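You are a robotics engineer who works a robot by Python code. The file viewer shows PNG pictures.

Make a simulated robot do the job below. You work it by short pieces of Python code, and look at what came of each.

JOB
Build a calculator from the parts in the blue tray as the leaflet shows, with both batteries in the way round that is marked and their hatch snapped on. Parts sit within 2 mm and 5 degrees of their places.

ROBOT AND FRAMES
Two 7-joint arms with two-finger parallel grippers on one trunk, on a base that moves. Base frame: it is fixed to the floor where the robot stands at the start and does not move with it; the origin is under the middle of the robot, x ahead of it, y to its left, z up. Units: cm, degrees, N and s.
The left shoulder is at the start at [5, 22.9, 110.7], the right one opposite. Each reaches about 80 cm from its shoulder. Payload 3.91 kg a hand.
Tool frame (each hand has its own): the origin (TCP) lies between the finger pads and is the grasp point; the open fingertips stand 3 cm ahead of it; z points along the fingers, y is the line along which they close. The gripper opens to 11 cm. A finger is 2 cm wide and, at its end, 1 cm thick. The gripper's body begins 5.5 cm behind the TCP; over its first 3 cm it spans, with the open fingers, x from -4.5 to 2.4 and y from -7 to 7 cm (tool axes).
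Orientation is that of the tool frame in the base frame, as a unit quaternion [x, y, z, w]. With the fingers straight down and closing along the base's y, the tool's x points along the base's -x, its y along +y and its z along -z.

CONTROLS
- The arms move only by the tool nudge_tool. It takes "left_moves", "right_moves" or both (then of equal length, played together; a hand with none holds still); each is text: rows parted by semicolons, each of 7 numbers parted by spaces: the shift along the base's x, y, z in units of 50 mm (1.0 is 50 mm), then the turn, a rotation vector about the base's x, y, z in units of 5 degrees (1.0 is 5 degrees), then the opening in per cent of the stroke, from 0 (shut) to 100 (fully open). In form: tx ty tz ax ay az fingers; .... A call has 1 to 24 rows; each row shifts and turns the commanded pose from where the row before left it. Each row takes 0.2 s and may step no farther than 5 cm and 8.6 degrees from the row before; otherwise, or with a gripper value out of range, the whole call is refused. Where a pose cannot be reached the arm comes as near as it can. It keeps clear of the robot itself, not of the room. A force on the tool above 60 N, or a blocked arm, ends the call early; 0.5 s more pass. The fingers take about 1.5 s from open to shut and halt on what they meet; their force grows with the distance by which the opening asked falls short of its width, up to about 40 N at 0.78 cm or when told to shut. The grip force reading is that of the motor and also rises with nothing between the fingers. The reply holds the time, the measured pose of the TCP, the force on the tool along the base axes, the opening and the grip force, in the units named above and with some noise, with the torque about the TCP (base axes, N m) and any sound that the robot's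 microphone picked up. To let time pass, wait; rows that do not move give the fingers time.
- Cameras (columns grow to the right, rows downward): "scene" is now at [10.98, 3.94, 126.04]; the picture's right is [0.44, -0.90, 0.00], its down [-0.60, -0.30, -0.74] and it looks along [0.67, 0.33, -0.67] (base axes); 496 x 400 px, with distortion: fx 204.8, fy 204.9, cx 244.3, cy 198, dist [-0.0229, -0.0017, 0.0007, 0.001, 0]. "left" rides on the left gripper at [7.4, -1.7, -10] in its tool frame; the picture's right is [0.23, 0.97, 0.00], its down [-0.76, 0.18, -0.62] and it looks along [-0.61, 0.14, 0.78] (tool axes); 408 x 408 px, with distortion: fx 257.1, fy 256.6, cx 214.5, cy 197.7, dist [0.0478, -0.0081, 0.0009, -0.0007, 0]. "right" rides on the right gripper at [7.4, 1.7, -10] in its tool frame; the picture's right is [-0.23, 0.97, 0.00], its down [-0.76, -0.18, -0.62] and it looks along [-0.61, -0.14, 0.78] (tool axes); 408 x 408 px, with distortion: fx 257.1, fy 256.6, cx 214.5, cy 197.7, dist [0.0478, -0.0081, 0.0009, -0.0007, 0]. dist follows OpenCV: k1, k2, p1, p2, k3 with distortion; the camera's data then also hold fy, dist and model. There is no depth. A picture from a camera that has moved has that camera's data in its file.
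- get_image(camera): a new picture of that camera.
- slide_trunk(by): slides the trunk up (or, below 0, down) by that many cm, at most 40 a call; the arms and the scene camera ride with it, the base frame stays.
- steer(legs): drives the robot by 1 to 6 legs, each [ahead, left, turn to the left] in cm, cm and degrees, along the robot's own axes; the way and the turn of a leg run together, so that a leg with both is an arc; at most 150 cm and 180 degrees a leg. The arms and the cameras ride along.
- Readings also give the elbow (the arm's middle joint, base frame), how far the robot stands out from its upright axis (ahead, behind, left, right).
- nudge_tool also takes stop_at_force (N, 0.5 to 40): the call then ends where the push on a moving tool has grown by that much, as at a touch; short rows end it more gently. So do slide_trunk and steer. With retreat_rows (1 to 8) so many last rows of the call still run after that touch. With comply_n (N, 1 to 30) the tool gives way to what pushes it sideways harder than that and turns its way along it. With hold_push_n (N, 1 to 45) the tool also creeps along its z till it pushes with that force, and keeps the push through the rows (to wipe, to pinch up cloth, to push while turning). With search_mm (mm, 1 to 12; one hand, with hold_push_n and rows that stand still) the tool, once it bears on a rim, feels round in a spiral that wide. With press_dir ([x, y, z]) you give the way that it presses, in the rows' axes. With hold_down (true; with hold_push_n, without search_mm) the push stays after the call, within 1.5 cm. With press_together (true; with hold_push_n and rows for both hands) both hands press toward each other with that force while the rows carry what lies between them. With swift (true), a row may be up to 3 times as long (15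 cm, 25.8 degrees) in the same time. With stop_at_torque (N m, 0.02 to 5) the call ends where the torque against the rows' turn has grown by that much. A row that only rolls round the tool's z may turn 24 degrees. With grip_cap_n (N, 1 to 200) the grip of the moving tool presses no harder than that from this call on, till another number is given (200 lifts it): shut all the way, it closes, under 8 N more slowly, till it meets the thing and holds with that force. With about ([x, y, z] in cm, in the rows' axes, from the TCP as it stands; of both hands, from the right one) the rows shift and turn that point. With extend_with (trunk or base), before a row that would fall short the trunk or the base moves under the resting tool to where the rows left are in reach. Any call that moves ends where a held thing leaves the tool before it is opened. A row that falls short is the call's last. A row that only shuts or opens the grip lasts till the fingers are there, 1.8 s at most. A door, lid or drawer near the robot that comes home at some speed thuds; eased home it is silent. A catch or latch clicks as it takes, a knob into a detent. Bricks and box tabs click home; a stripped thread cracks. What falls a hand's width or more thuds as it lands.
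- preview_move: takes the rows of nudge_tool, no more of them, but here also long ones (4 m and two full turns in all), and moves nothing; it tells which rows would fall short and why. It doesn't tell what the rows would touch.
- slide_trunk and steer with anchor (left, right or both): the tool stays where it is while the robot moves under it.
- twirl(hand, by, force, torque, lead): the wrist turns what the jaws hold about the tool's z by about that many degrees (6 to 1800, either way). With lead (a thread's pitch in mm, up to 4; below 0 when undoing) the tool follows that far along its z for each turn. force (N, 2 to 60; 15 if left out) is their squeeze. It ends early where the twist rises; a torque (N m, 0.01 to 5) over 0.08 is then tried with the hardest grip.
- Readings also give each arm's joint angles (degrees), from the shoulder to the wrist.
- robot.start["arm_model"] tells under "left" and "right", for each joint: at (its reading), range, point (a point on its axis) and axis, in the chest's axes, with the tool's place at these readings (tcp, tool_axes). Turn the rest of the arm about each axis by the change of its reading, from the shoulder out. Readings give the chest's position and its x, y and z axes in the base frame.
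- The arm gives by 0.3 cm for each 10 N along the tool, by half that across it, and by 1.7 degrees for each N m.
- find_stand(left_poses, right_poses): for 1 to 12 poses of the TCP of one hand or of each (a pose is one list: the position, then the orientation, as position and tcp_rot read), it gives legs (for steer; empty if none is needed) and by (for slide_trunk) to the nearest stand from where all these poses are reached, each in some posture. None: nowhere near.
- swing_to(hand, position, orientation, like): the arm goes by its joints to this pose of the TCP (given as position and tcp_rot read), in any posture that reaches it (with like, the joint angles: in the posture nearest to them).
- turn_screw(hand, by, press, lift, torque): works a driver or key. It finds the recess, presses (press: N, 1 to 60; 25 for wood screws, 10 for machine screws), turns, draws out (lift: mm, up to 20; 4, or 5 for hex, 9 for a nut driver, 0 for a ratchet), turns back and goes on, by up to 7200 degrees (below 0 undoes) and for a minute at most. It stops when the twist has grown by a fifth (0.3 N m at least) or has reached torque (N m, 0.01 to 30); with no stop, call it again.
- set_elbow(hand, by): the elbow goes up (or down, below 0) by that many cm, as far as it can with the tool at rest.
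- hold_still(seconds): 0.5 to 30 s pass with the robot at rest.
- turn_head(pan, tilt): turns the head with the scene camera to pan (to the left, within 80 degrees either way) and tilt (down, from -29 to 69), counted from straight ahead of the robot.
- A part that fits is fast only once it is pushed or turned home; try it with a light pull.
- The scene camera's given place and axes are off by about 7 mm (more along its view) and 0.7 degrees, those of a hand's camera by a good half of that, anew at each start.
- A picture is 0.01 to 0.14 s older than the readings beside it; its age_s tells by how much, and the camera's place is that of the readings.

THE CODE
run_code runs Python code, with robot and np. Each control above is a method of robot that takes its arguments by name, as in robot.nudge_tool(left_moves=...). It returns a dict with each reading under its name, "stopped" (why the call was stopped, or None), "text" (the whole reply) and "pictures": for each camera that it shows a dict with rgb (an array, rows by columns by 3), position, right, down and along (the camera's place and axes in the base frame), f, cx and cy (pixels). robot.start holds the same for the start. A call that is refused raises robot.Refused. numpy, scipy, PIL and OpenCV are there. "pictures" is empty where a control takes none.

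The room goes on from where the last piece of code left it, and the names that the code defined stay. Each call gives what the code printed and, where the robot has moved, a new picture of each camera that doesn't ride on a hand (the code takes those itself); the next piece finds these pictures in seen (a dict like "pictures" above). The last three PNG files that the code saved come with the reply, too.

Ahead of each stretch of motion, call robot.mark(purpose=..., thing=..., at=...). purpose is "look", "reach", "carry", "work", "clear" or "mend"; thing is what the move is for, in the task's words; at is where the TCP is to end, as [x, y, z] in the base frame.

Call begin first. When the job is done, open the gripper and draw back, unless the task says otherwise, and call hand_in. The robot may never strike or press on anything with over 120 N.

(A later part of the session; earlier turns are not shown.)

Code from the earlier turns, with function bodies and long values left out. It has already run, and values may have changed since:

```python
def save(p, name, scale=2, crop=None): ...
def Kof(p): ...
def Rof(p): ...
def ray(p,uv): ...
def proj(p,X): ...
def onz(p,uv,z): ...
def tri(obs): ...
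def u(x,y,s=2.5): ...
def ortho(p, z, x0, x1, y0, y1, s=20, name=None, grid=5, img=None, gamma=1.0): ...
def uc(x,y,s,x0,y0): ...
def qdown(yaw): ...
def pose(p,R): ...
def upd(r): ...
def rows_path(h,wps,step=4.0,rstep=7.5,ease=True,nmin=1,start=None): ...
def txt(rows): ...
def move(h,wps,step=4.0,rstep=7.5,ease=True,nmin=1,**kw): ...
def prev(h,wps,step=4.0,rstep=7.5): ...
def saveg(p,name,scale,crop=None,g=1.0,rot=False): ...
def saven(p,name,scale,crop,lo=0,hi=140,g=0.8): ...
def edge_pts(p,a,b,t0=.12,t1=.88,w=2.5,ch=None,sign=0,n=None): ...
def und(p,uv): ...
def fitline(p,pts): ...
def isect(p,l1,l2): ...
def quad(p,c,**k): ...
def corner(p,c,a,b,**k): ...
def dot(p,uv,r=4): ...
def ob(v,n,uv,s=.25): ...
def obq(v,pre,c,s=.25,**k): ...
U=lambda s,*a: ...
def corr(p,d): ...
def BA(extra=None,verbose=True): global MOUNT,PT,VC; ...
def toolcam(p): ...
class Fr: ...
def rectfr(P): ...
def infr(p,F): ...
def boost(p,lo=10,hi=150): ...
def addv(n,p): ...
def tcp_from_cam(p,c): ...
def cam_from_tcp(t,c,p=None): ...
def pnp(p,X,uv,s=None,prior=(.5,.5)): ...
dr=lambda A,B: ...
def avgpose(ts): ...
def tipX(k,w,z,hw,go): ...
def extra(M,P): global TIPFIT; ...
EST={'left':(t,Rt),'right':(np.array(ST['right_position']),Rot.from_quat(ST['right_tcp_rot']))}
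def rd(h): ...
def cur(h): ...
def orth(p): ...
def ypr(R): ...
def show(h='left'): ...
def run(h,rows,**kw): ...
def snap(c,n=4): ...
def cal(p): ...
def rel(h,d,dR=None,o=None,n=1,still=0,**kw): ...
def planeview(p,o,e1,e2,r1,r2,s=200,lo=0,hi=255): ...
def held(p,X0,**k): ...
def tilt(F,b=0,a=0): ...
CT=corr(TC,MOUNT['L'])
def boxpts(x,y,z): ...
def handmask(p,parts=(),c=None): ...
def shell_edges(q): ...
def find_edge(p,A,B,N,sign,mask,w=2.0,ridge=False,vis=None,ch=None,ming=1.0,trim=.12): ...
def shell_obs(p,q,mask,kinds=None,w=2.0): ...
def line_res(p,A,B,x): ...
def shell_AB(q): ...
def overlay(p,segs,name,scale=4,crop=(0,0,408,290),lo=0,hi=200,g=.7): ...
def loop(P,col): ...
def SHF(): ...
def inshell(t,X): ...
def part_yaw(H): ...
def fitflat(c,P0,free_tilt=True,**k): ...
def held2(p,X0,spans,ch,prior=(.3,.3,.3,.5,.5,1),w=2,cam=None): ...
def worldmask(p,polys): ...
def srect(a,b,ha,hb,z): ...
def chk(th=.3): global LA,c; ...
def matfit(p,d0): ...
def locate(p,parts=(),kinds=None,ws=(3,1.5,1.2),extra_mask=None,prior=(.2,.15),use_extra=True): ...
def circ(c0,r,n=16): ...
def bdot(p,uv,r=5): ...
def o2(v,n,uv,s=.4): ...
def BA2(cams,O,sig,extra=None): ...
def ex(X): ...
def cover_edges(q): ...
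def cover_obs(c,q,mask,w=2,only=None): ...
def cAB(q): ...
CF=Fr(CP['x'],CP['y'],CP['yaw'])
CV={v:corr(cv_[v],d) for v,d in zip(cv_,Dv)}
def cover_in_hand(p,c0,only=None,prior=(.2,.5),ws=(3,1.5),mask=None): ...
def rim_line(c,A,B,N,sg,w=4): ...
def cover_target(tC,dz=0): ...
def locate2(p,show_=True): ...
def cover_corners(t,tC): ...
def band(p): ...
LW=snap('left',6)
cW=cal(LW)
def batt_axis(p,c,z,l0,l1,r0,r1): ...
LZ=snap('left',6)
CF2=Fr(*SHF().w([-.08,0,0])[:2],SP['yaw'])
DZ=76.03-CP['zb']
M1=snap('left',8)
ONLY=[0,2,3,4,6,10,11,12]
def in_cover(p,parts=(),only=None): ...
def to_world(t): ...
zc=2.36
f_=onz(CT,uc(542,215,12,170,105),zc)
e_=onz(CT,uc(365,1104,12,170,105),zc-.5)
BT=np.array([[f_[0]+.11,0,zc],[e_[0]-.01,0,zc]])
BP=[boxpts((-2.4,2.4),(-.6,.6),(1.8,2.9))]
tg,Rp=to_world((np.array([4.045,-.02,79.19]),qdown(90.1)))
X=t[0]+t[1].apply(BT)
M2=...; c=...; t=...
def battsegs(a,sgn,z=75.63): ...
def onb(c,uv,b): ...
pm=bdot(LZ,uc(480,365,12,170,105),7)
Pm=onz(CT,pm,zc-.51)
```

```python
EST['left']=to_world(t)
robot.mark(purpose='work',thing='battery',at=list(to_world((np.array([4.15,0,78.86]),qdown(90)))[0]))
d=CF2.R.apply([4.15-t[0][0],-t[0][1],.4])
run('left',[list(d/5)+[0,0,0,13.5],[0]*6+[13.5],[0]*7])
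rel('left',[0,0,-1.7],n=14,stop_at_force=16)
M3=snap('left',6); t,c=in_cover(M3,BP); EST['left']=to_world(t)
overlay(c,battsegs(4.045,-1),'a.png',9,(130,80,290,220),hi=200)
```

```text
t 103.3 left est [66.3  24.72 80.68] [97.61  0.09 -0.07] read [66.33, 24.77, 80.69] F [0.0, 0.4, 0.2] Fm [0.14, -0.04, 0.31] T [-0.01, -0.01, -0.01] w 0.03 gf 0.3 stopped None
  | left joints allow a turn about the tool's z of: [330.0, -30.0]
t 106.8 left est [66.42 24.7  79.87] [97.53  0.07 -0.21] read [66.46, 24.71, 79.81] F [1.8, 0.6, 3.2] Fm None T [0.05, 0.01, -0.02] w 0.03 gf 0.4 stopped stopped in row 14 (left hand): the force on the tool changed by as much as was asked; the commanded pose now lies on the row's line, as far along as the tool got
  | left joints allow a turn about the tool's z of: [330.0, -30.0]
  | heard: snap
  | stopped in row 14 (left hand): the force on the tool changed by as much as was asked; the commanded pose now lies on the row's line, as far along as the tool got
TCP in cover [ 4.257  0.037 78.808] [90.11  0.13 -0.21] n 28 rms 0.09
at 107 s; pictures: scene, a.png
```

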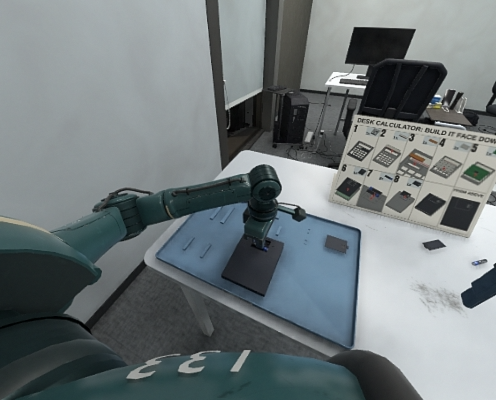

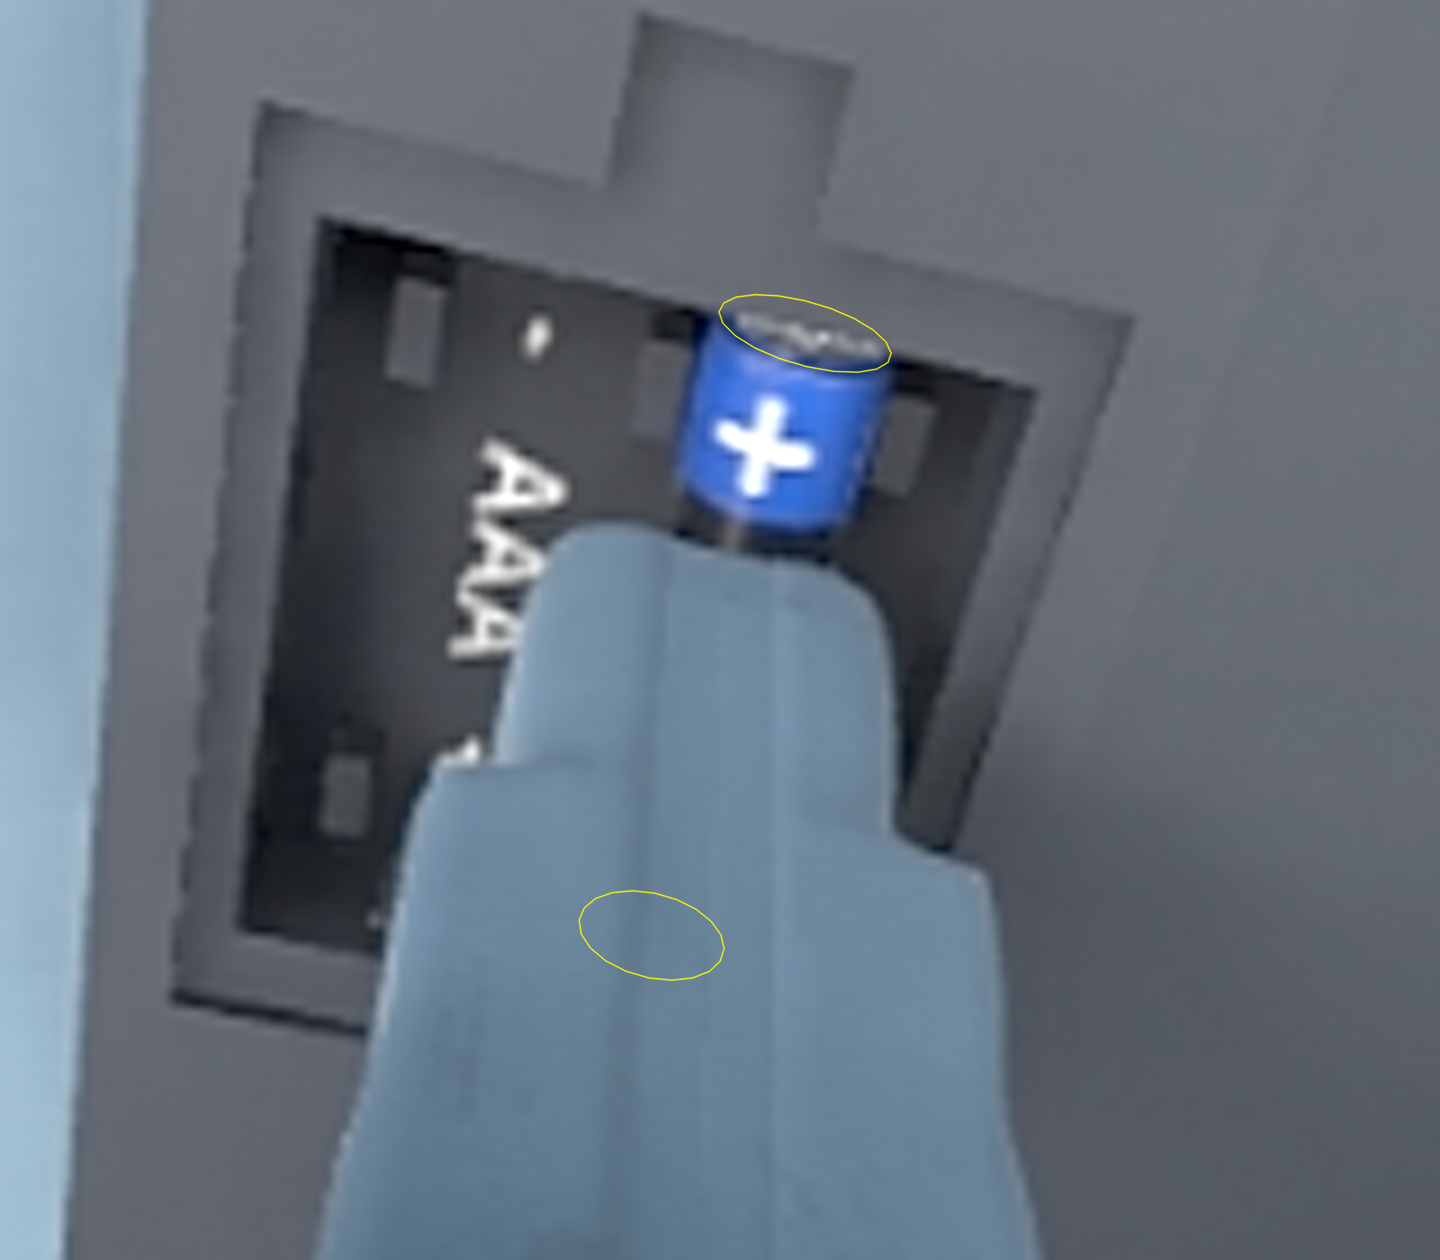

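```python
B2=Fr(81.47,38.48,128.0); p0=cur('left')[0]
wps=[(p0+[0,0,1.6],None,3),(B2.w([.3,.9,81.2]),qdown(128),16),(B2.w([.9,0,80.4]),None,16),(B2.w([.9,0,79.7]),None,16)]
prev('left',wps+[(B2.w([.9,0,77.8]),None,16)])
robot.mark(purpose='reach',thing='battery',at=list(B2.w([.9,0,77.8])))
rr=robot.preview_move(left_moves=txt(rows_path('left',wps,2.5)))
if 'every row' in rr['text']:
    move('left',wps,step=2.5)
M4=snap('left',6); saveg(M4,'a.png',4,(0,0,408,290),.7)
```

```text
every row is in reach
t 109.5 left est [80.91 39.16 79.68] [127.89  -0.04   0.14] read [80.86, 39.14, 79.65] F [0.2, -0.2, -0.2] Fm None T [0.04, 0.02, 0.02] w 1.82 gf 0.0 stopped None
  | left joints allow a turn about the tool's z of: [310.0, -40.0]
at 110 s; pictures: scene, a.png
```

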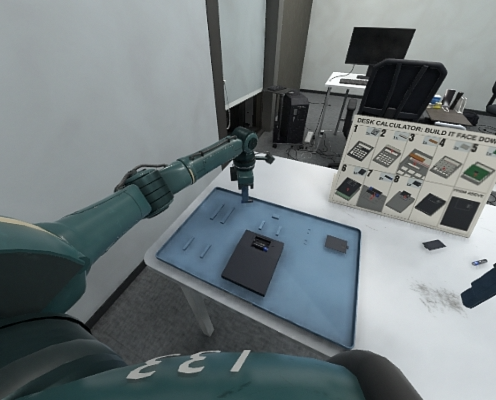

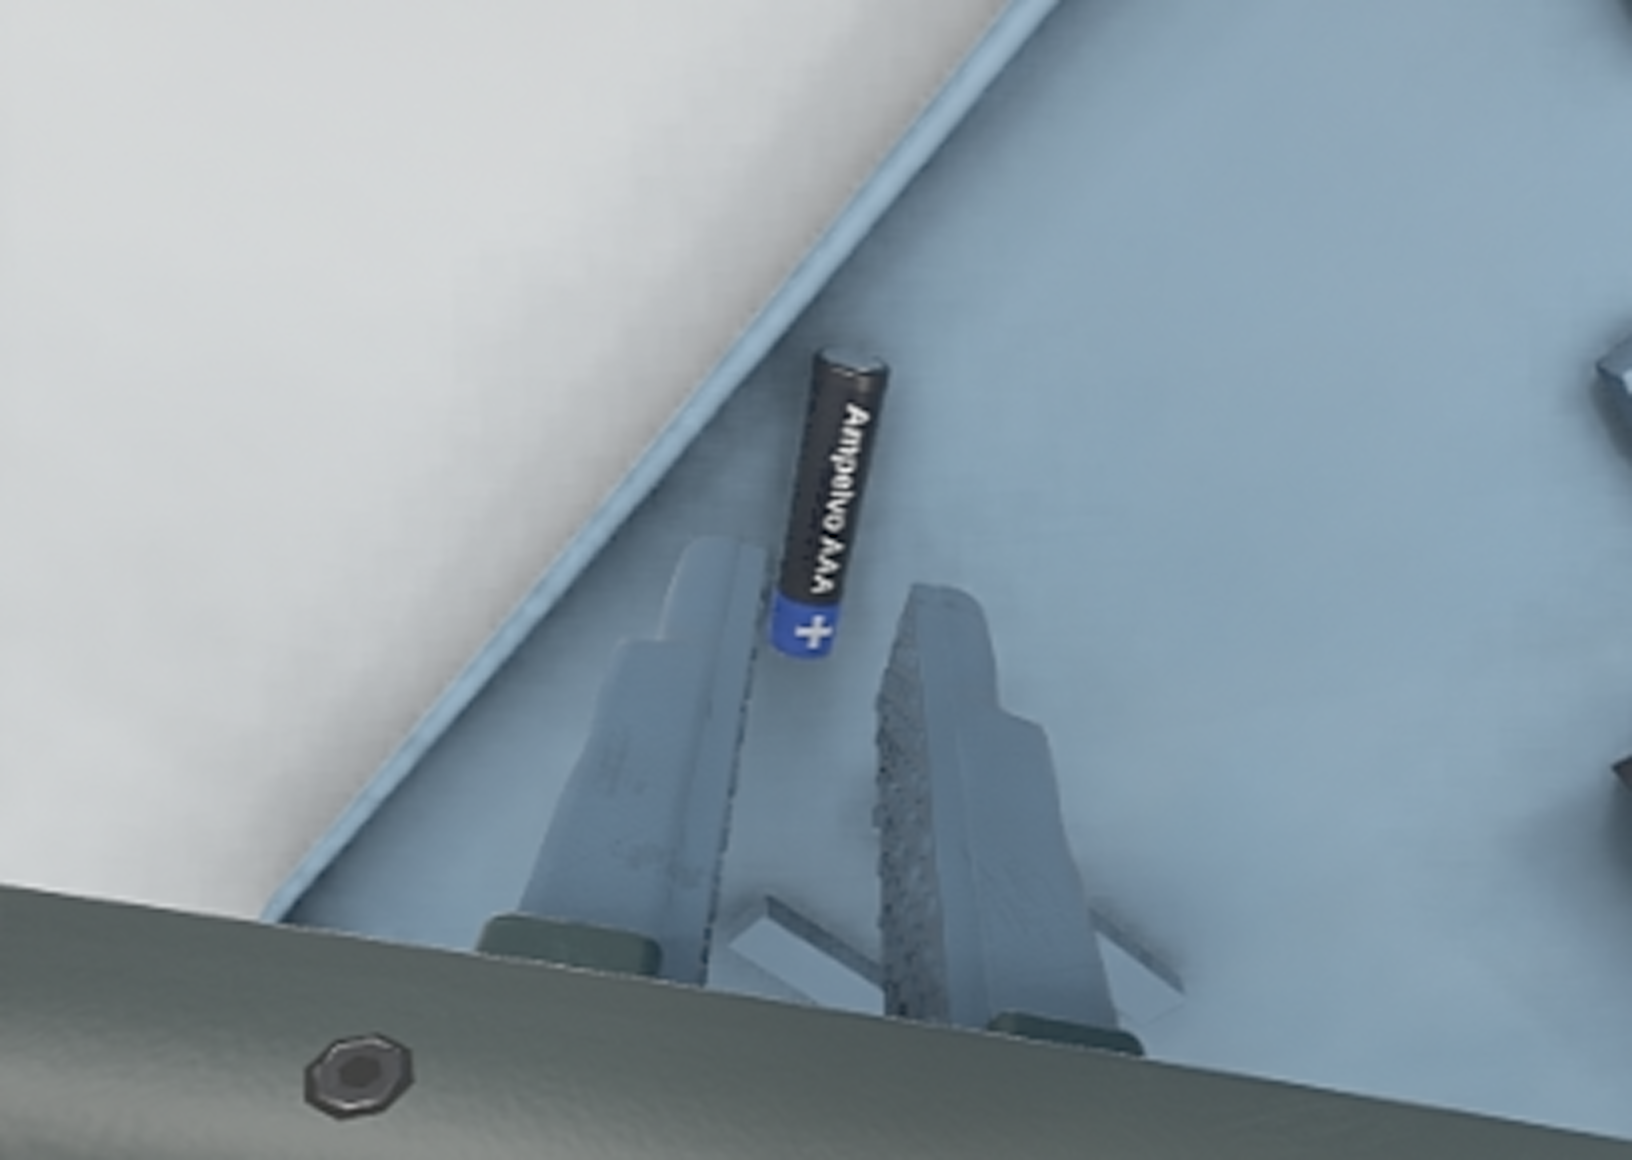

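```python
c4=cal(M4)
m_,d_,w_=batt_axis(M4,c4,75.35,*U(4,(810,375),(777,585),(886,390),(843,595)))
face=onz(c4,u(851,361,4),75.35); endp=onz(c4,u(800,659,4),75.85)
s0=(face[:2]-m_)@d_; s1=(endp[:2]-m_)@d_; ctr=m_+d_*((s0+.1+s1)/2); yaw=np.degrees(np.arctan2(d_[1],d_[0])); print(ctr,yaw,w_,s1-s0)
B2=Fr(ctr[0],ctr[1],yaw)
W=onz(c4,U(4,(860,245),(520,650)),76.0); dw=(W[1]-W[0])[:2]; dw/=np.linalg.norm(dw); nw=np.array([-dw[1],dw[0]])
clr=(B2.w([.9-1,-1.92,0])[:2]-W[0,:2])@nw; print('wall',W,'clearance',clr)
if clr>.2 and abs(yaw-128)<4:
    rows=rows_path('left',[(B2.w([.9,0,78.9]),qdown(yaw),16),(B2.w([.9,0,77.78]),None,16)],step=.6)+[[0]*6+[16],[0]*7,[0]*7]
    run('left',rows,grip_cap_n=12)
M5=snap('left',6); saveg(M5,'a.png',10,(160,85,260,200),.7)
```

```text
[81.58714469 38.65819199] 129.8374637427935 0.987836143689202 4.310903702039946
wall [[84.09162321 35.96728599 76.        ]
 [83.03477801 43.3851239  76.        ]] clearance 0.4142521033071318
t 111.9 left est [80.98 39.37 77.77] [129.74  -0.     0.13] read [80.94, 39.42, 77.78] F [0.2, -0.3, 0.1] Fm [-0.07, 0.15, 0.11] T [-0.01, -0.01, 0.0] w 1.01 gf 7.9 stopped None
  | left joints allow a turn about the tool's z of: [310.0, -30.0]
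at 112 s; pictures: scene, a.png
```

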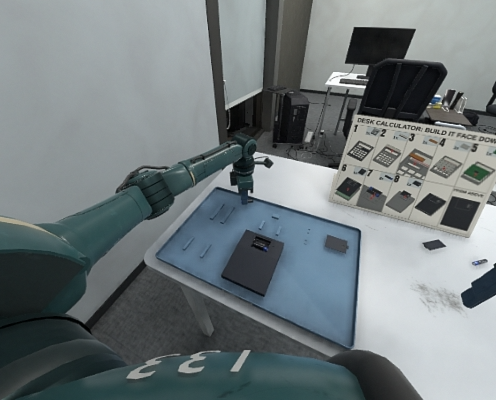

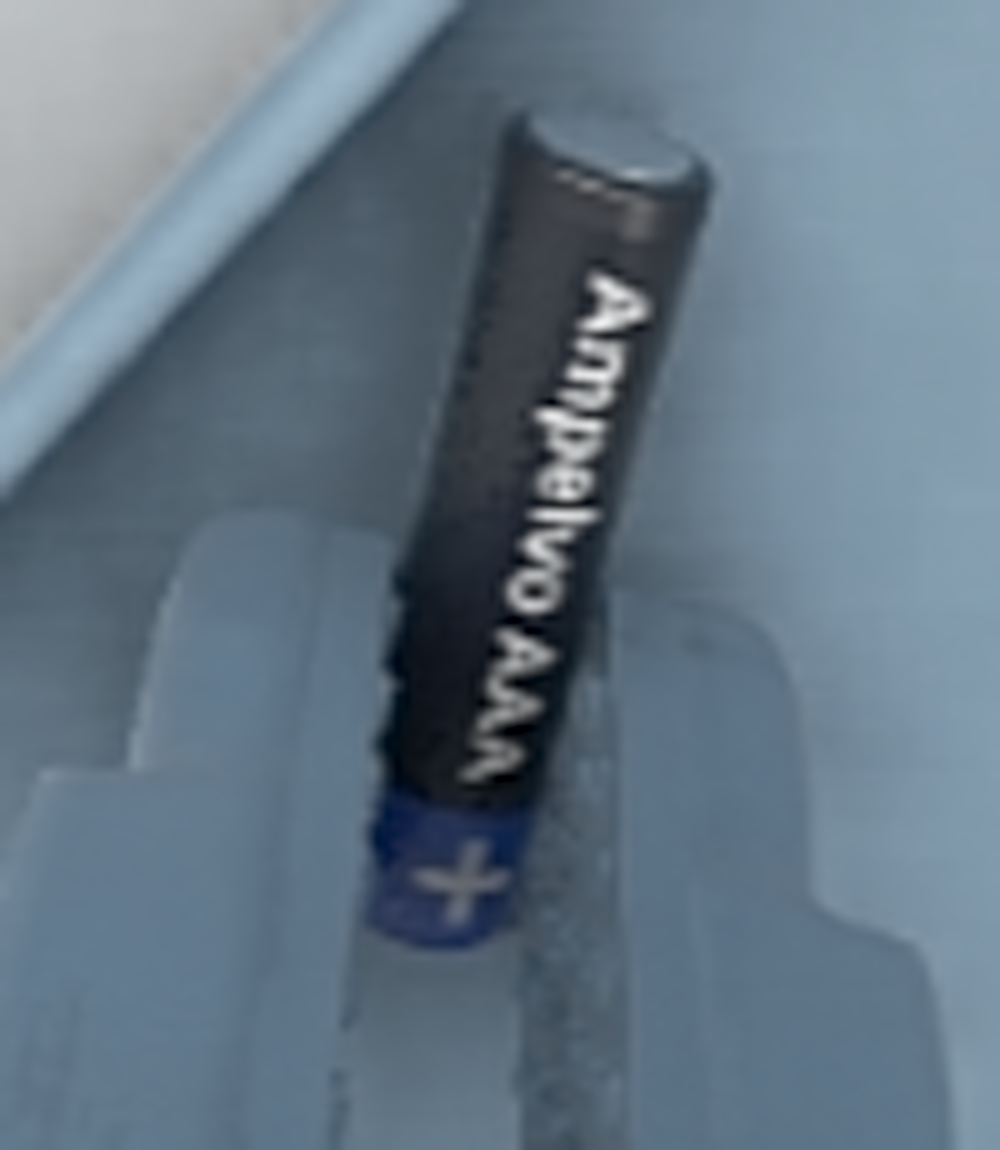

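```python
zc=2.42; f_=onz(CT,uc(612,147,10,160,85),zc); e_=onz(CT,uc(437,952,10,160,85),zc-.5); print(f_,e_,f_[0]-e_[0])
xc=(f_[0]+.01+e_[0]-.12)/2; BT=np.array([[xc+2.225,0,zc],[xc-2.225,0,zc]]); print(BT)
BP=[boxpts((xc-2.4,xc+2.4),(-.6,.6),(1.8,2.95))]
tg,Rp=to_world((np.array([5.495,xc,79.19]),qdown(90.1))); p0=cur('left')[0]
robot.mark(purpose='carry',thing='battery',at=list(tg))
move('left',[(p0+[0,0,2.2],None,None),(p0+[-1.5,-1.5,4.0],qdown(125),None),(tg+[.8,.8,1.9],Rp,None),(tg+[0,0,1.0],None,None)],step=2.2)
M6=snap('left',8); t,c=in_cover(M6,BP); print(np.round(t[0]+t[1].apply(BT),3)); EST['left']=to_world(t)
saveg(M6,'a.png',4,(0,0,408,290),.7); saveg(M6,'b.png',10,(160,85,260,200),.7)
```

```text
[3.23113253 0.03009261 2.42      ] [-1.06720726  0.11026813  1.92      ] 4.29833978790845
[[ 3.25196264  0.          2.42      ]
 [-1.19803736  0.          2.42      ]]
t 114.7 left est [67.48 25.84 81.23] [97.78  0.03  0.05] read [67.44, 25.87, 81.18] F [0.1, 0.0, -0.4] Fm None T [0.01, 0.01, 0.01] w 1.01 gf 7.6 stopped None
  | left joints allow a turn about the tool's z of: [320.0, -30.0]
TCP in cover [ 5.389  1.093 80.147] [90.38  0.09  0.07] n 23 rms 0.09
[[ 5.407 -2.163 77.733]
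 [ 5.378  2.287 77.725]]
at 115 s; pictures: scene, a.png, b.png
```

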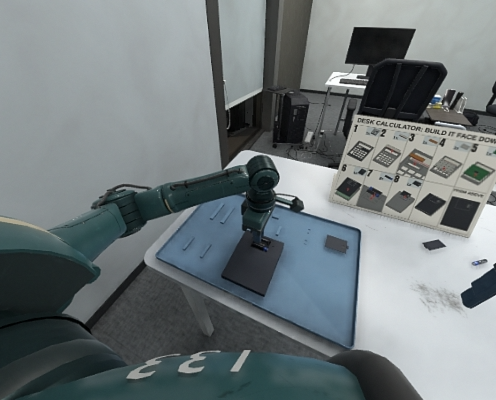

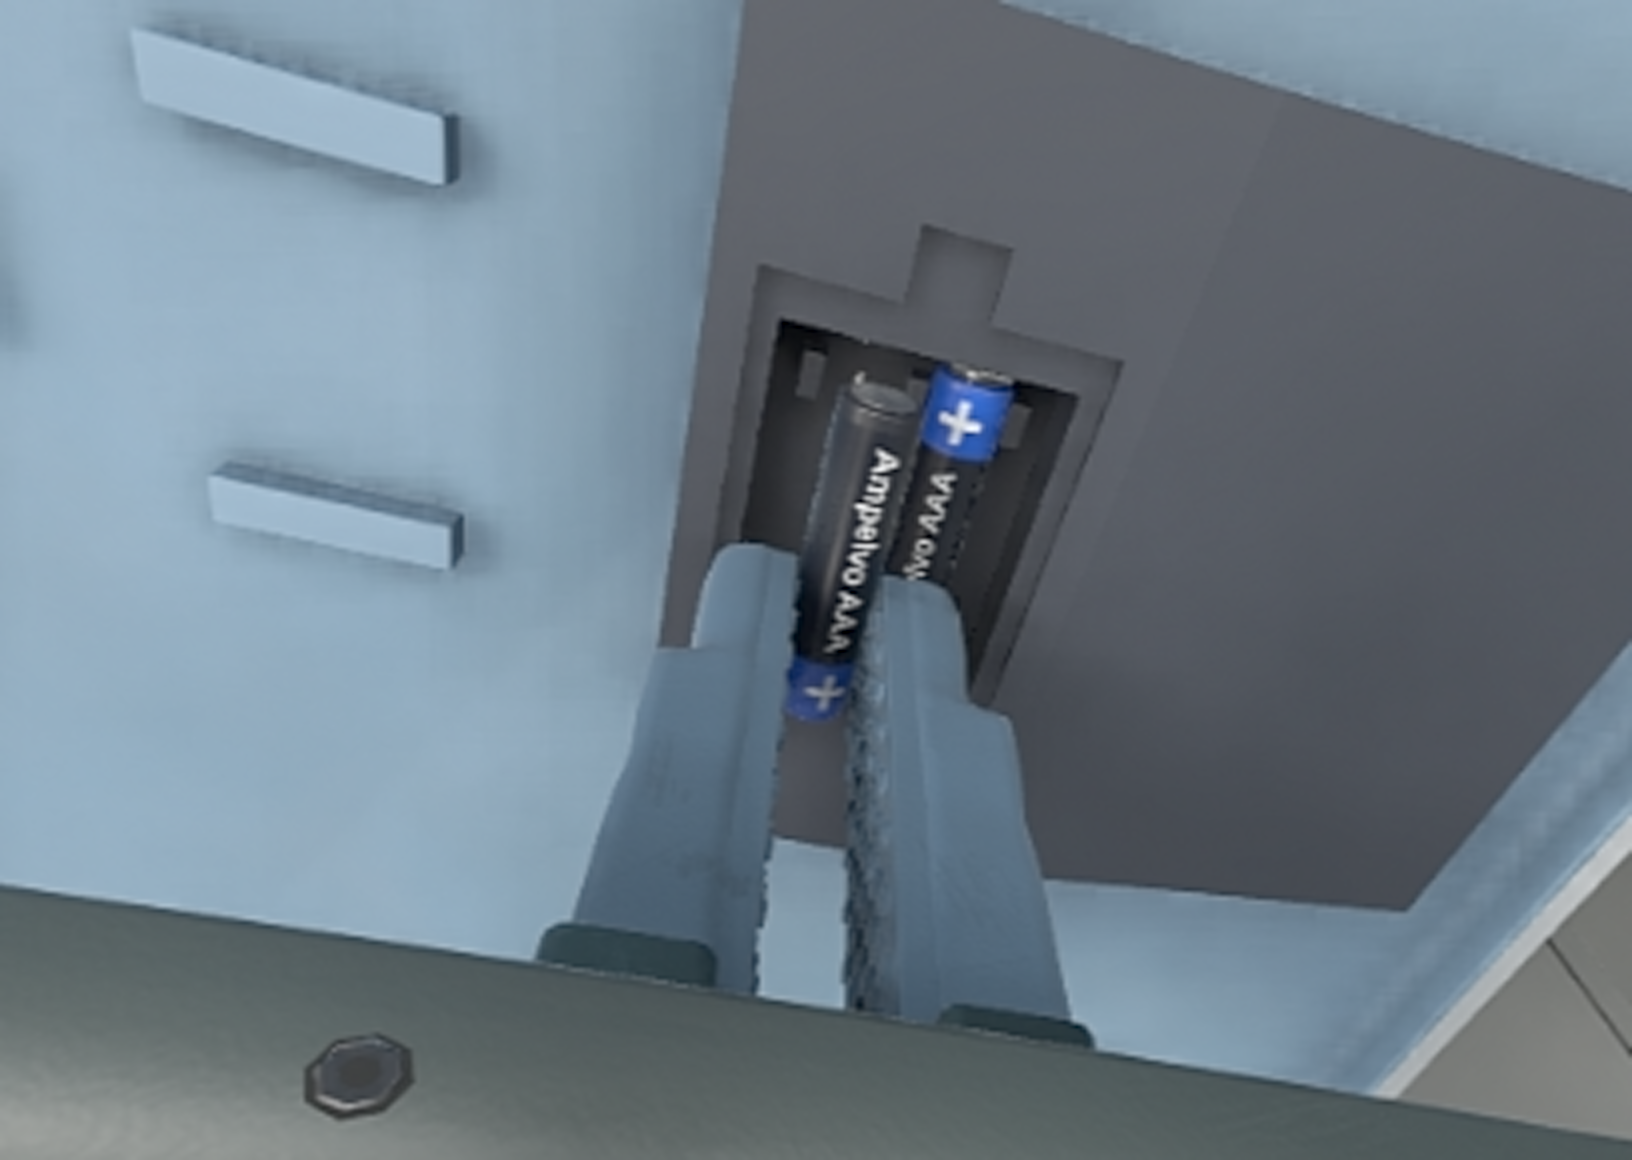

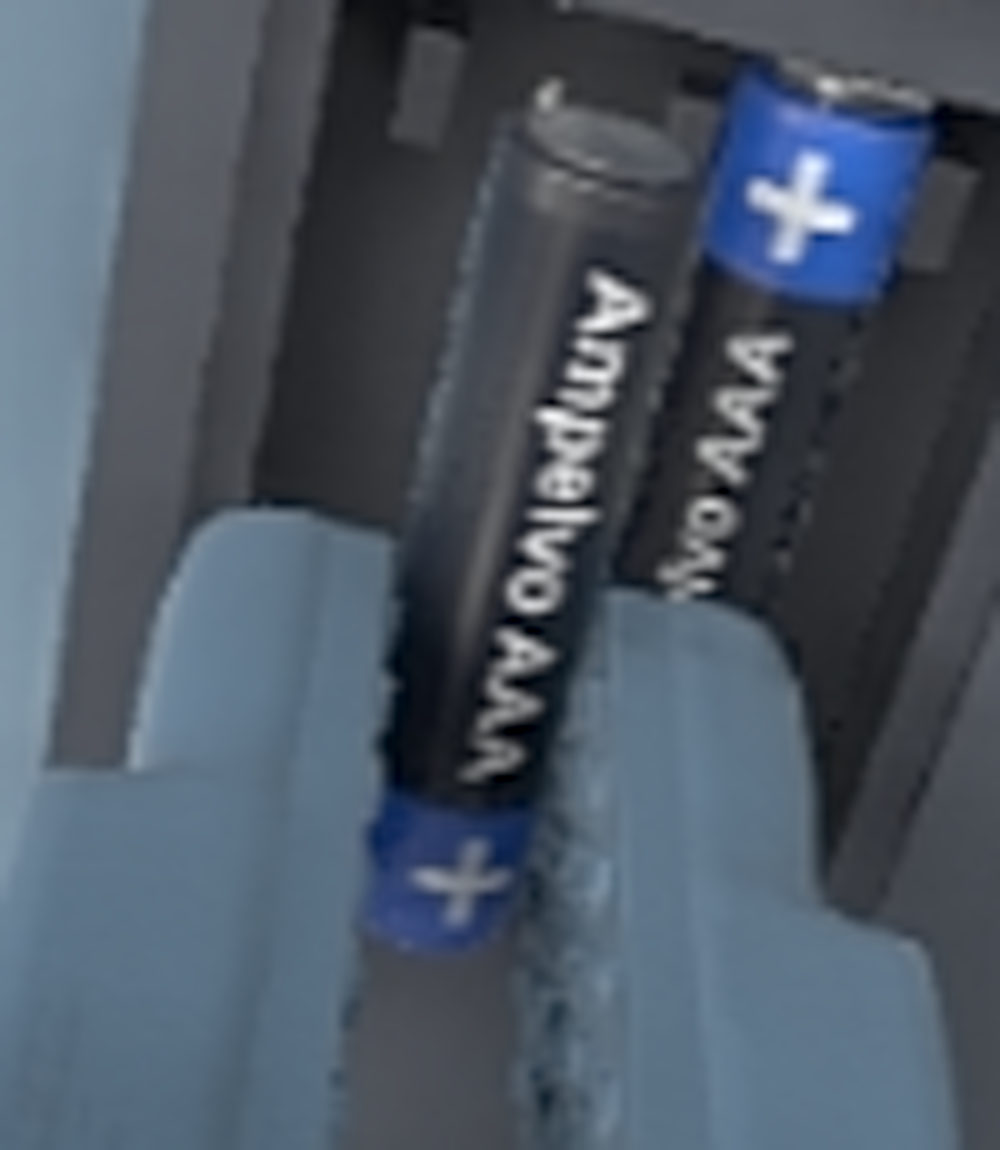

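```python
run('left',rows_path('left',[(tg,Rp,None)],step=.3)+[[0]*7]*2,stop_at_force=3)
M7=snap('left',6); t,c=in_cover(M7,BP); X=t[0]+t[1].apply(BT); print(np.round(X,3)); EST['left']=to_world(t)
if abs(X[:,0].mean()-5.495)<.1 and -.05<X[:,1].mean()<.07:
    rel('left',[0,0,0],o=13.5)
    M7=snap('left',6); t,c=in_cover(M7,BP); EST['left']=to_world(t)
overlay(c,battsegs(5.495,1,76.1),'a.png',9,(130,70,290,210),hi=200)
```

```text
t 116.2 left est [67.56 25.85 80.23] [97.56 -0.05 -0.06] read [67.57, 25.83, 80.19] F [-0.7, 0.6, 0.4] Fm [-0.23, -0.2, -0.3] T [0.0, -0.02, -0.01] w 1.01 gf 7.6 stopped None
  | left joints allow a turn about the tool's z of: [320.0, -40.0]
TCP in cover [ 5.54   0.976 79.242] [89.93 -0.02 -0.18] n 22 rms 0.08
[[ 5.544 -2.275 76.82 ]
 [ 5.549  2.175 76.822]]
at 116 s; pictures: scene, a.png
```

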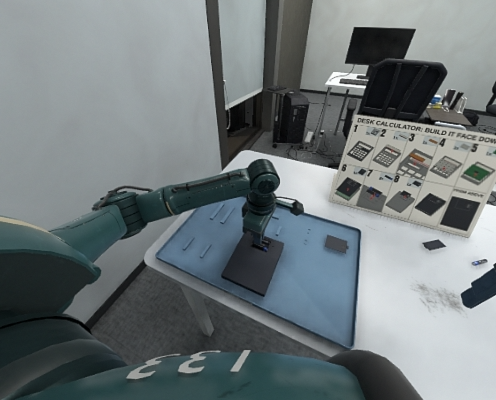

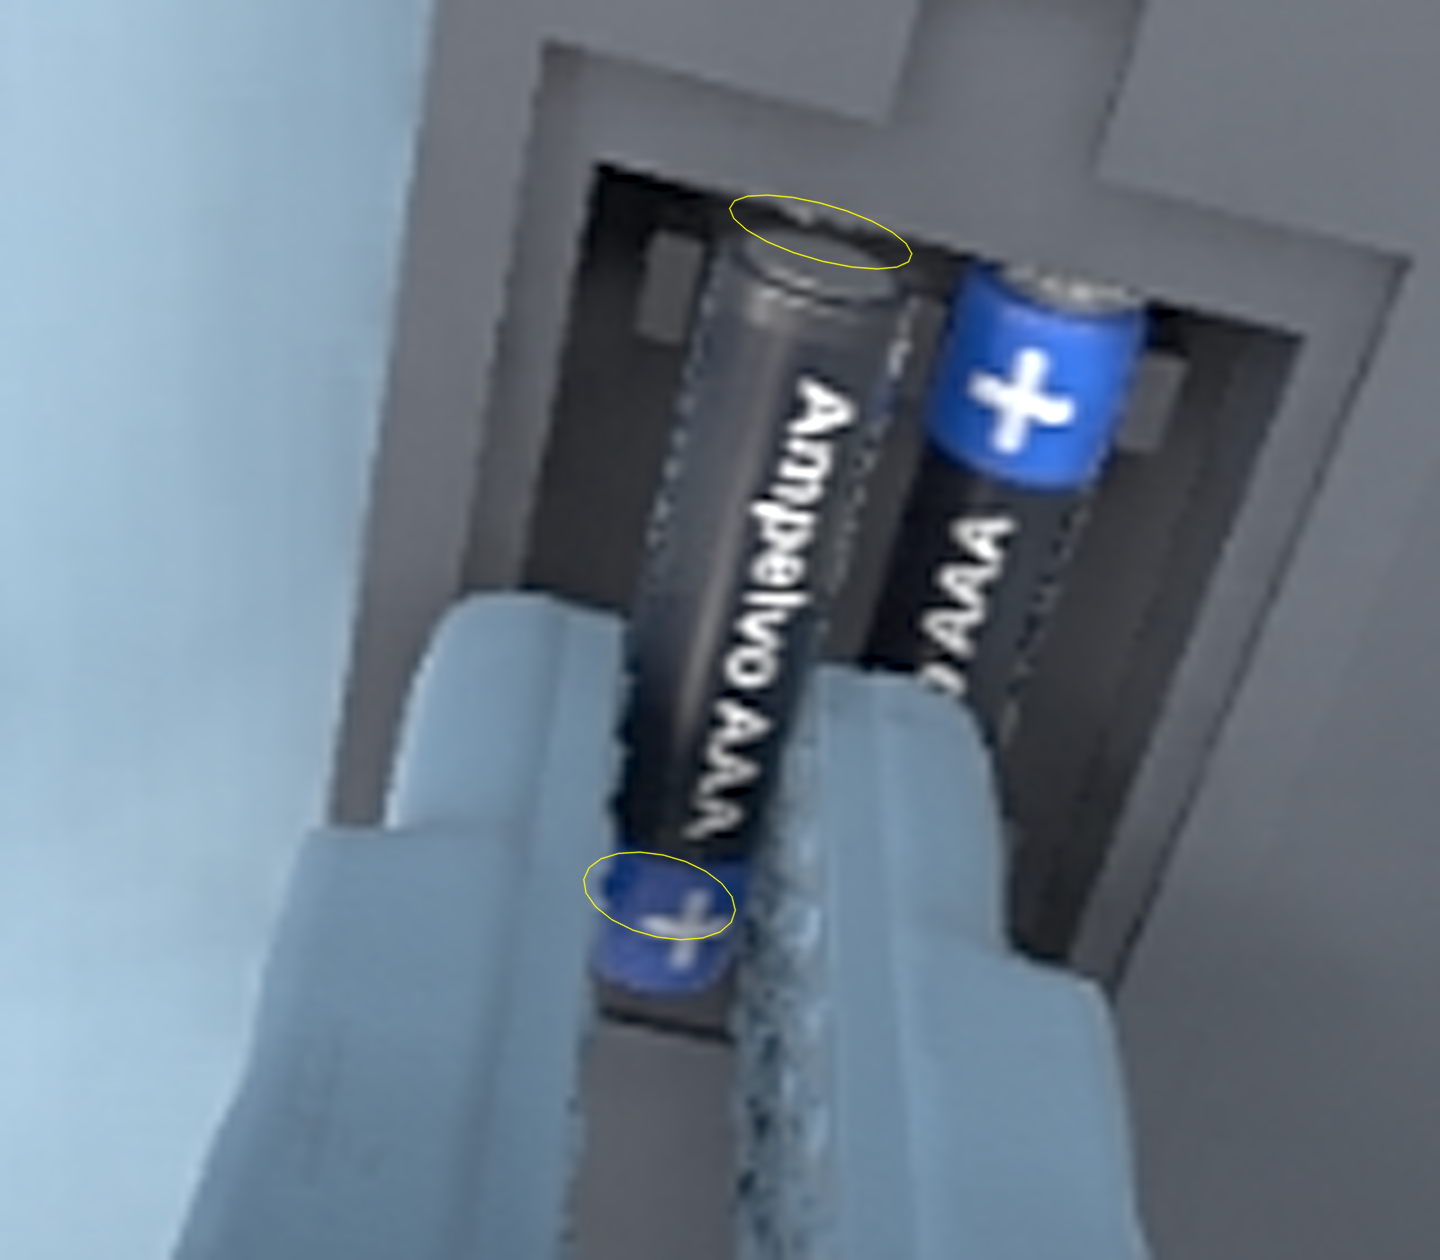

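```python
rel('left',CF2.R.apply([-.03,.06,-.05]),still=2)
M7=snap('left',6); t,c=in_cover(M7,BP); X=t[0]+t[1].apply(BT); print(np.round(X,3)); EST['left']=to_world(t)
if abs(X[:,0].mean()-5.495)<.1 and -.06<X[:,1].mean()<.08:
    rel('left',[0,0,0],o=13.5)
    M7=snap('left',6); t,c=in_cover(M7,BP); EST['left']=to_world(t)
overlay(c,battsegs(5.495,1,76.1),'a.png',9,(130,70,290,210),hi=200)
```

```text
t 116.9 left est [67.5  25.89 80.23] [97.48 -0.05 -0.2 ] read [67.54, 25.91, 80.23] F [0.3, 0.0, -0.2] Fm [-0.15, -0.3, 0.1] T [-0.01, -0.01, 0.0] w 1.01 gf 7.4 stopped None
  | left joints allow a turn about the tool's z of: [320.0, -40.0]
TCP in cover [ 5.475  1.082 79.154] [89.93 -0.   -0.23] n 22 rms 0.09
[[ 5.481 -2.17  76.734]
 [ 5.486  2.28  76.734]]
t 117.5 left est [67.48 25.91 80.2 ] [97.48 -0.06 -0.22] read [67.54, 25.92, 80.23] F [0.3, 0.2, -1.0] Fm [0.24, 0.5, 0.02] T [0.03, -0.01, 0.03] w 1.49 gf 0.0 stopped None
  | left joints allow a turn about the tool's z of: [320.0, -40.0]
TCP in cover [ 5.472  1.089 79.151] [89.93 -0.01 -0.24] n 21 rms 0.11
at 118 s; pictures: scene, a.png
```

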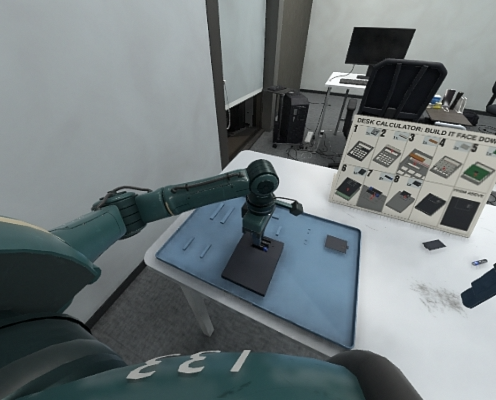

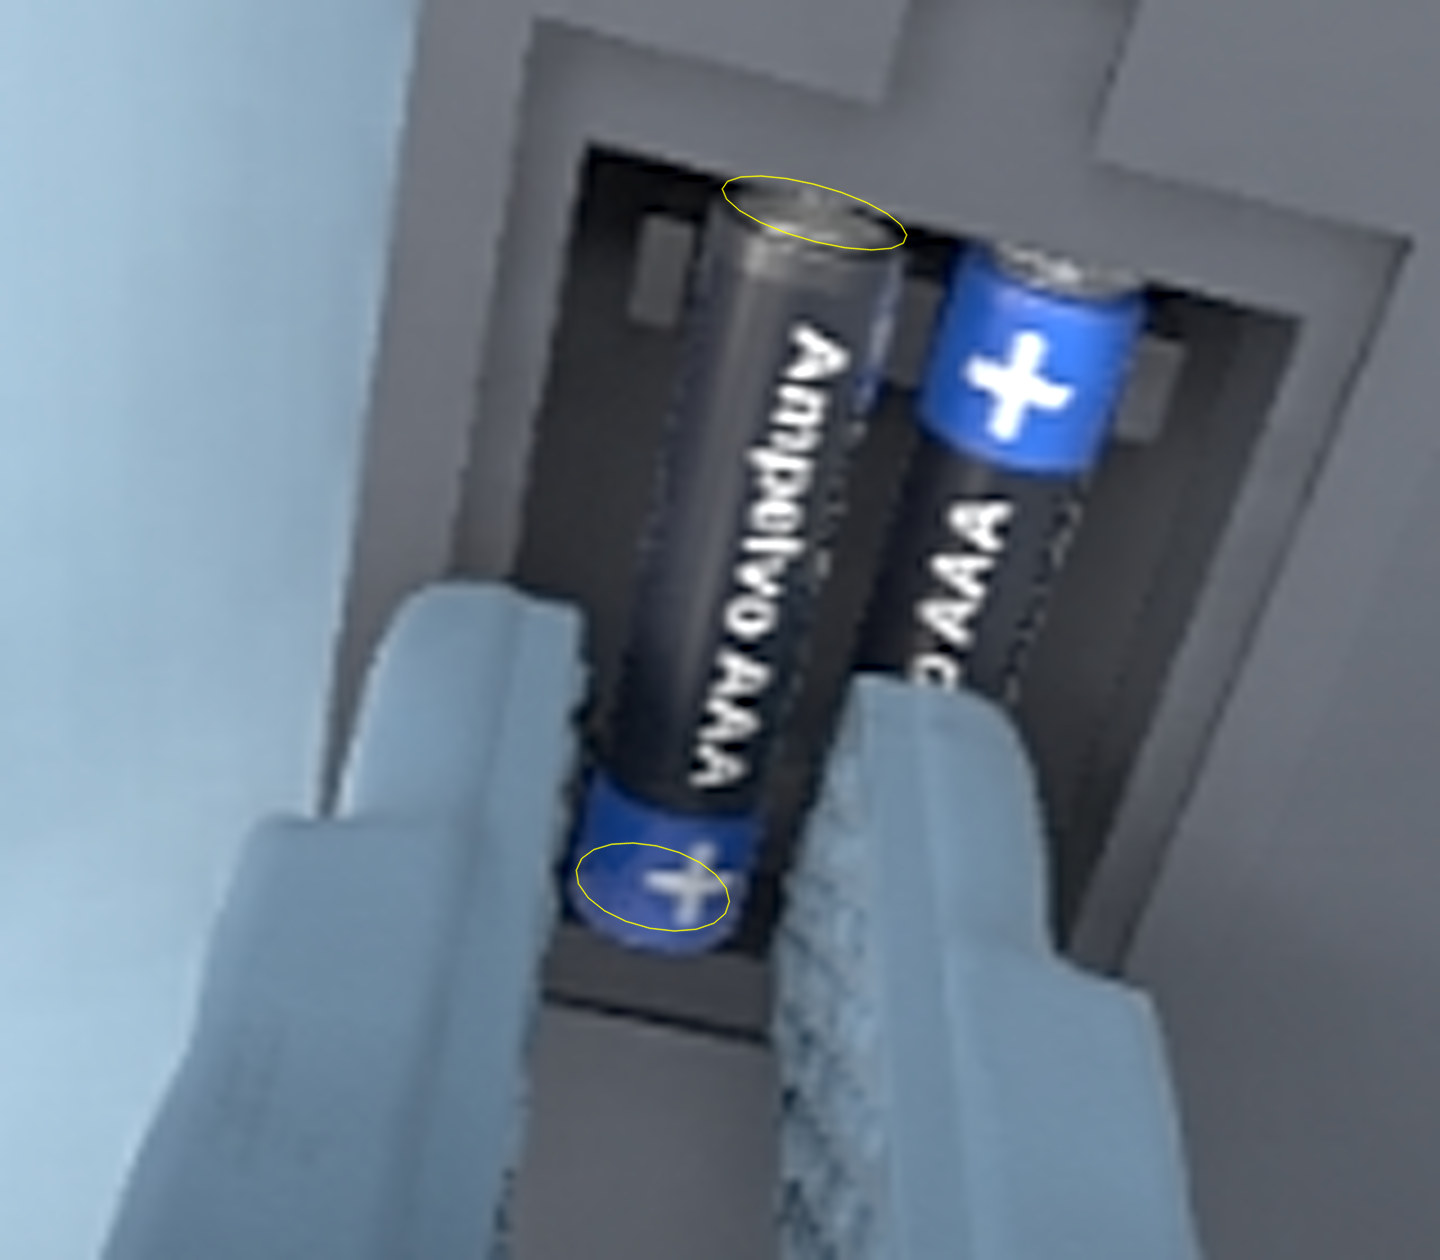

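```python
robot.mark(purpose='work',thing='battery',at=list(to_world((np.array([5.45,0,78.82]),qdown(90)))[0]))
d=CF2.R.apply([5.43-t[0][0],-t[0][1],0])
run('left',[list((d/2+[0,0,.35])/5)+[0,0,0,13.5],list((d/2+[0,0,.2])/5)+[0,0,0,13.5],[0]*7])
rel('left',[0,0,-1.8],n=14,stop_at_force=16)
M8=snap('left',6); t,c=in_cover(M8,BP); EST['left']=to_world(t)
overlay(c,battsegs(5.495,1)+battsegs(4.045,-1),'a.png',9,(130,80,300,220),hi=200)
# the hatch, from the pictures taken at the cover
hN=tri([(CV['Q'],u(449,506,4)),(CV['R'],u(397,576,4)),(CV['P'],u(303,181,4))]); hR=tri([(CV['Q'],u(436,8,4)),(CV['R'],u(363,28,4))]); print(hN,hR,onz(CV['Q'],u(93,430,4),hN[0][2]),onz(CV['Q'],u(436,8,4),hN[0][2]))
```

```text
t 119.2 left est [67.6  24.81 80.76] [97.47 -0.08 -0.23] read [67.73, 24.7, 80.75] F [0.1, 0.4, 0.3] Fm None T [0.01, 0.03, 0.0] w 0.0 gf 0.1 stopped None
  | left joints allow a turn about the tool's z of: [320.0, -30.0]
t 122.8 left est [67.79 24.8  79.86] [97.34 -0.08 -0.3 ] read [67.8, 24.77, 79.86] F [-0.9, 0.6, 3.0] Fm None T [-0.01, 0.05, -0.02] w 0.0 gf 0.2 stopped stopped in row 14 (left hand): the force on the tool changed by as much as was asked; the commanded pose now lies on the row's line, as far along as the tool got
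  | left joints allow a turn about the tool's z of: [320.0, -40.0]
  | heard: snap
  | stopped in row 14 (left hand): the force on the tool changed by as much as was asked; the commanded pose now lies on the row's line, as far along as the tool got
TCP in cover [ 5.516 -0.001 78.811] [89.85 -0.05 -0.35] n 20 rms 0.09
(array([77.06602073,  9.36402136, 75.59804704]), [array([-0. , -0.1]), array([0.1, 0.1]), array([-0.,  0.])]) (array([77.68757378,  3.5423551 , 76.14759212]), [array([-0., -0.]), array([0., 0.])]) [81.63716226 10.02709039 75.59804704] [77.84518702  3.62201224 75.59804704]
at 123 s; pictures: scene, a.png
```

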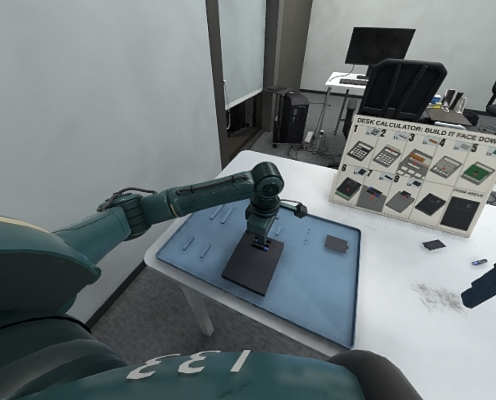

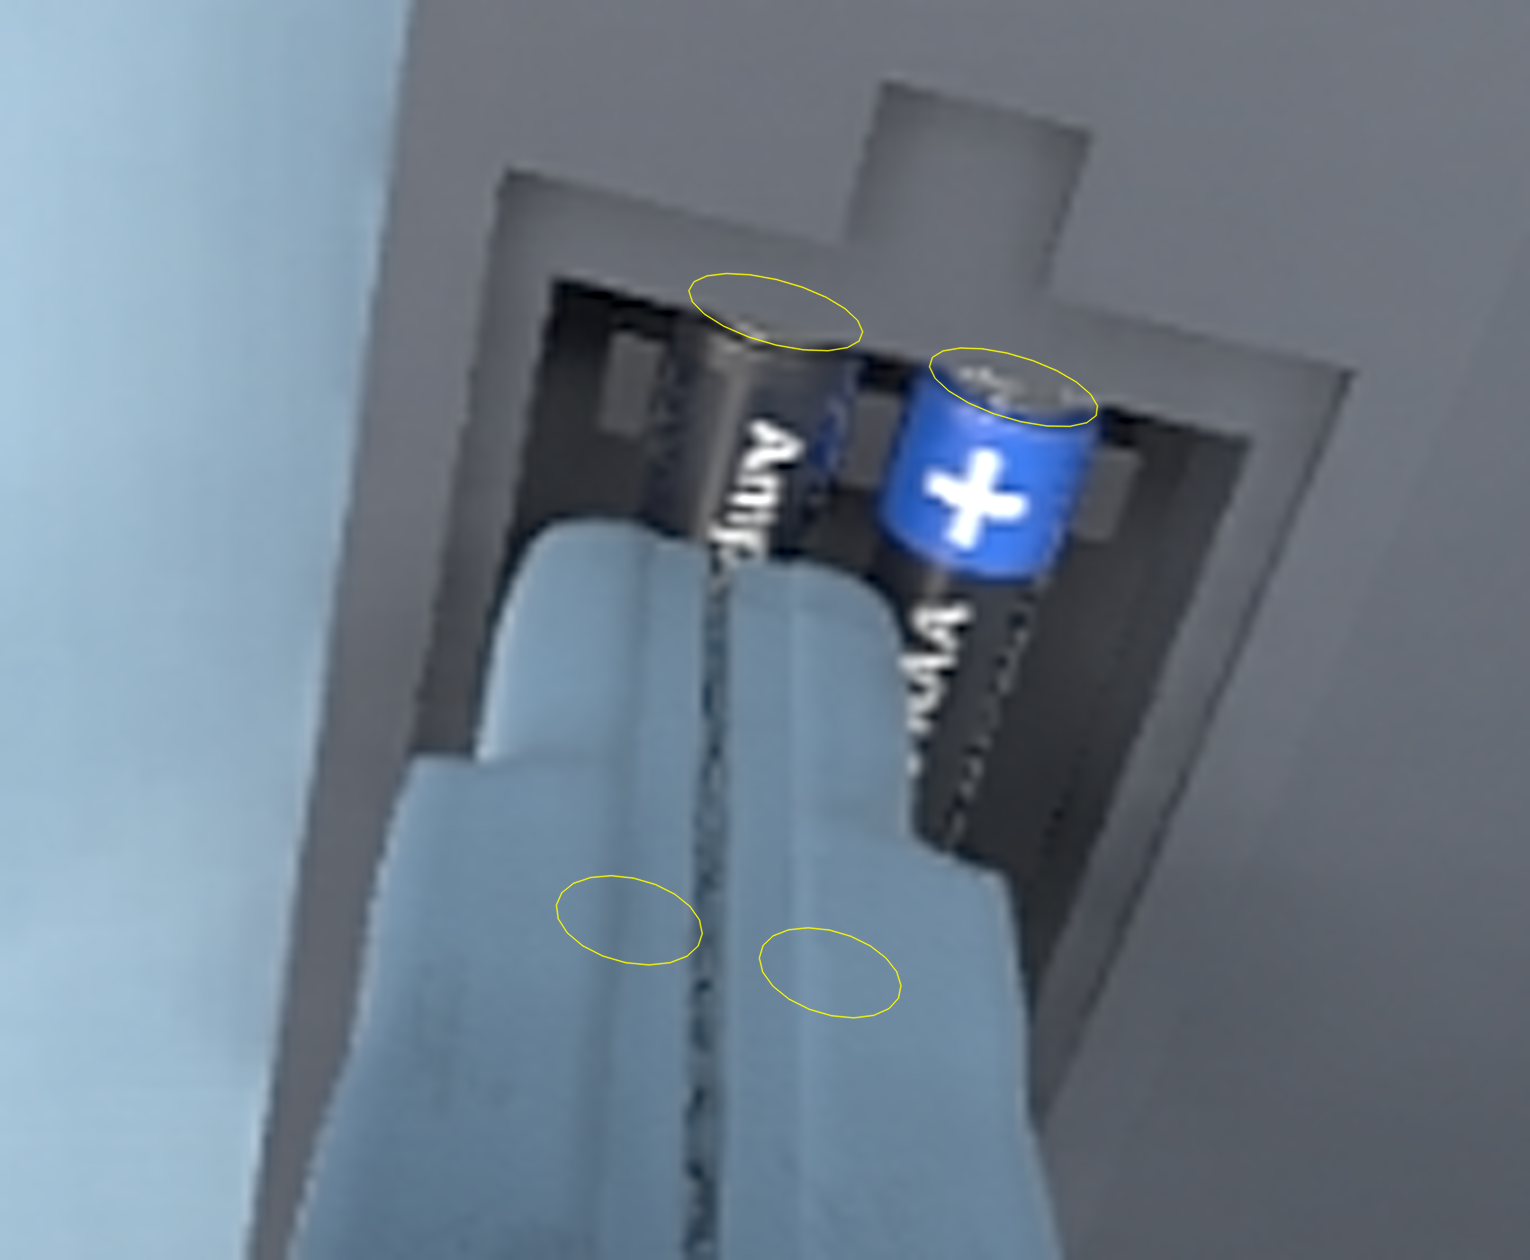

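```python
HF=Fr(79.72,6.8,7.8); p0=cur('left')[0]
wps=[(p0+[0,0,1.8],None,8),(HF.w([-1,1.5,81.5]),qdown(97.8),56),(HF.w([0,0,80.0]),None,56)]
rr=robot.preview_move(left_moves=txt(rows_path('left',wps+[(HF.w([0,0,78.0]),None,56)],2.5))); print(rr['text'])
robot.mark(purpose='reach',thing='battery hatch',at=list(HF.w([0,0,78.1])))
if 'every row' in rr['text']:
    move('left',wps,step=2.5)
M9=snap('left',6); saveg(M9,'a.png',4,(0,0,408,290),.7)
```

```text
every row is in reach
t 125.4 left est [79.75  6.77 79.93] [97.76 -0.1   0.26] read [79.77, 6.65, 79.82] F [-0.2, -0.1, -0.3] Fm None T [0.0, -0.01, -0.02] w 6.16 gf 0.0 stopped None
  | left joints allow a turn about the tool's z of: [310.0, -40.0]
at 125 s; pictures: scene, a.png
```

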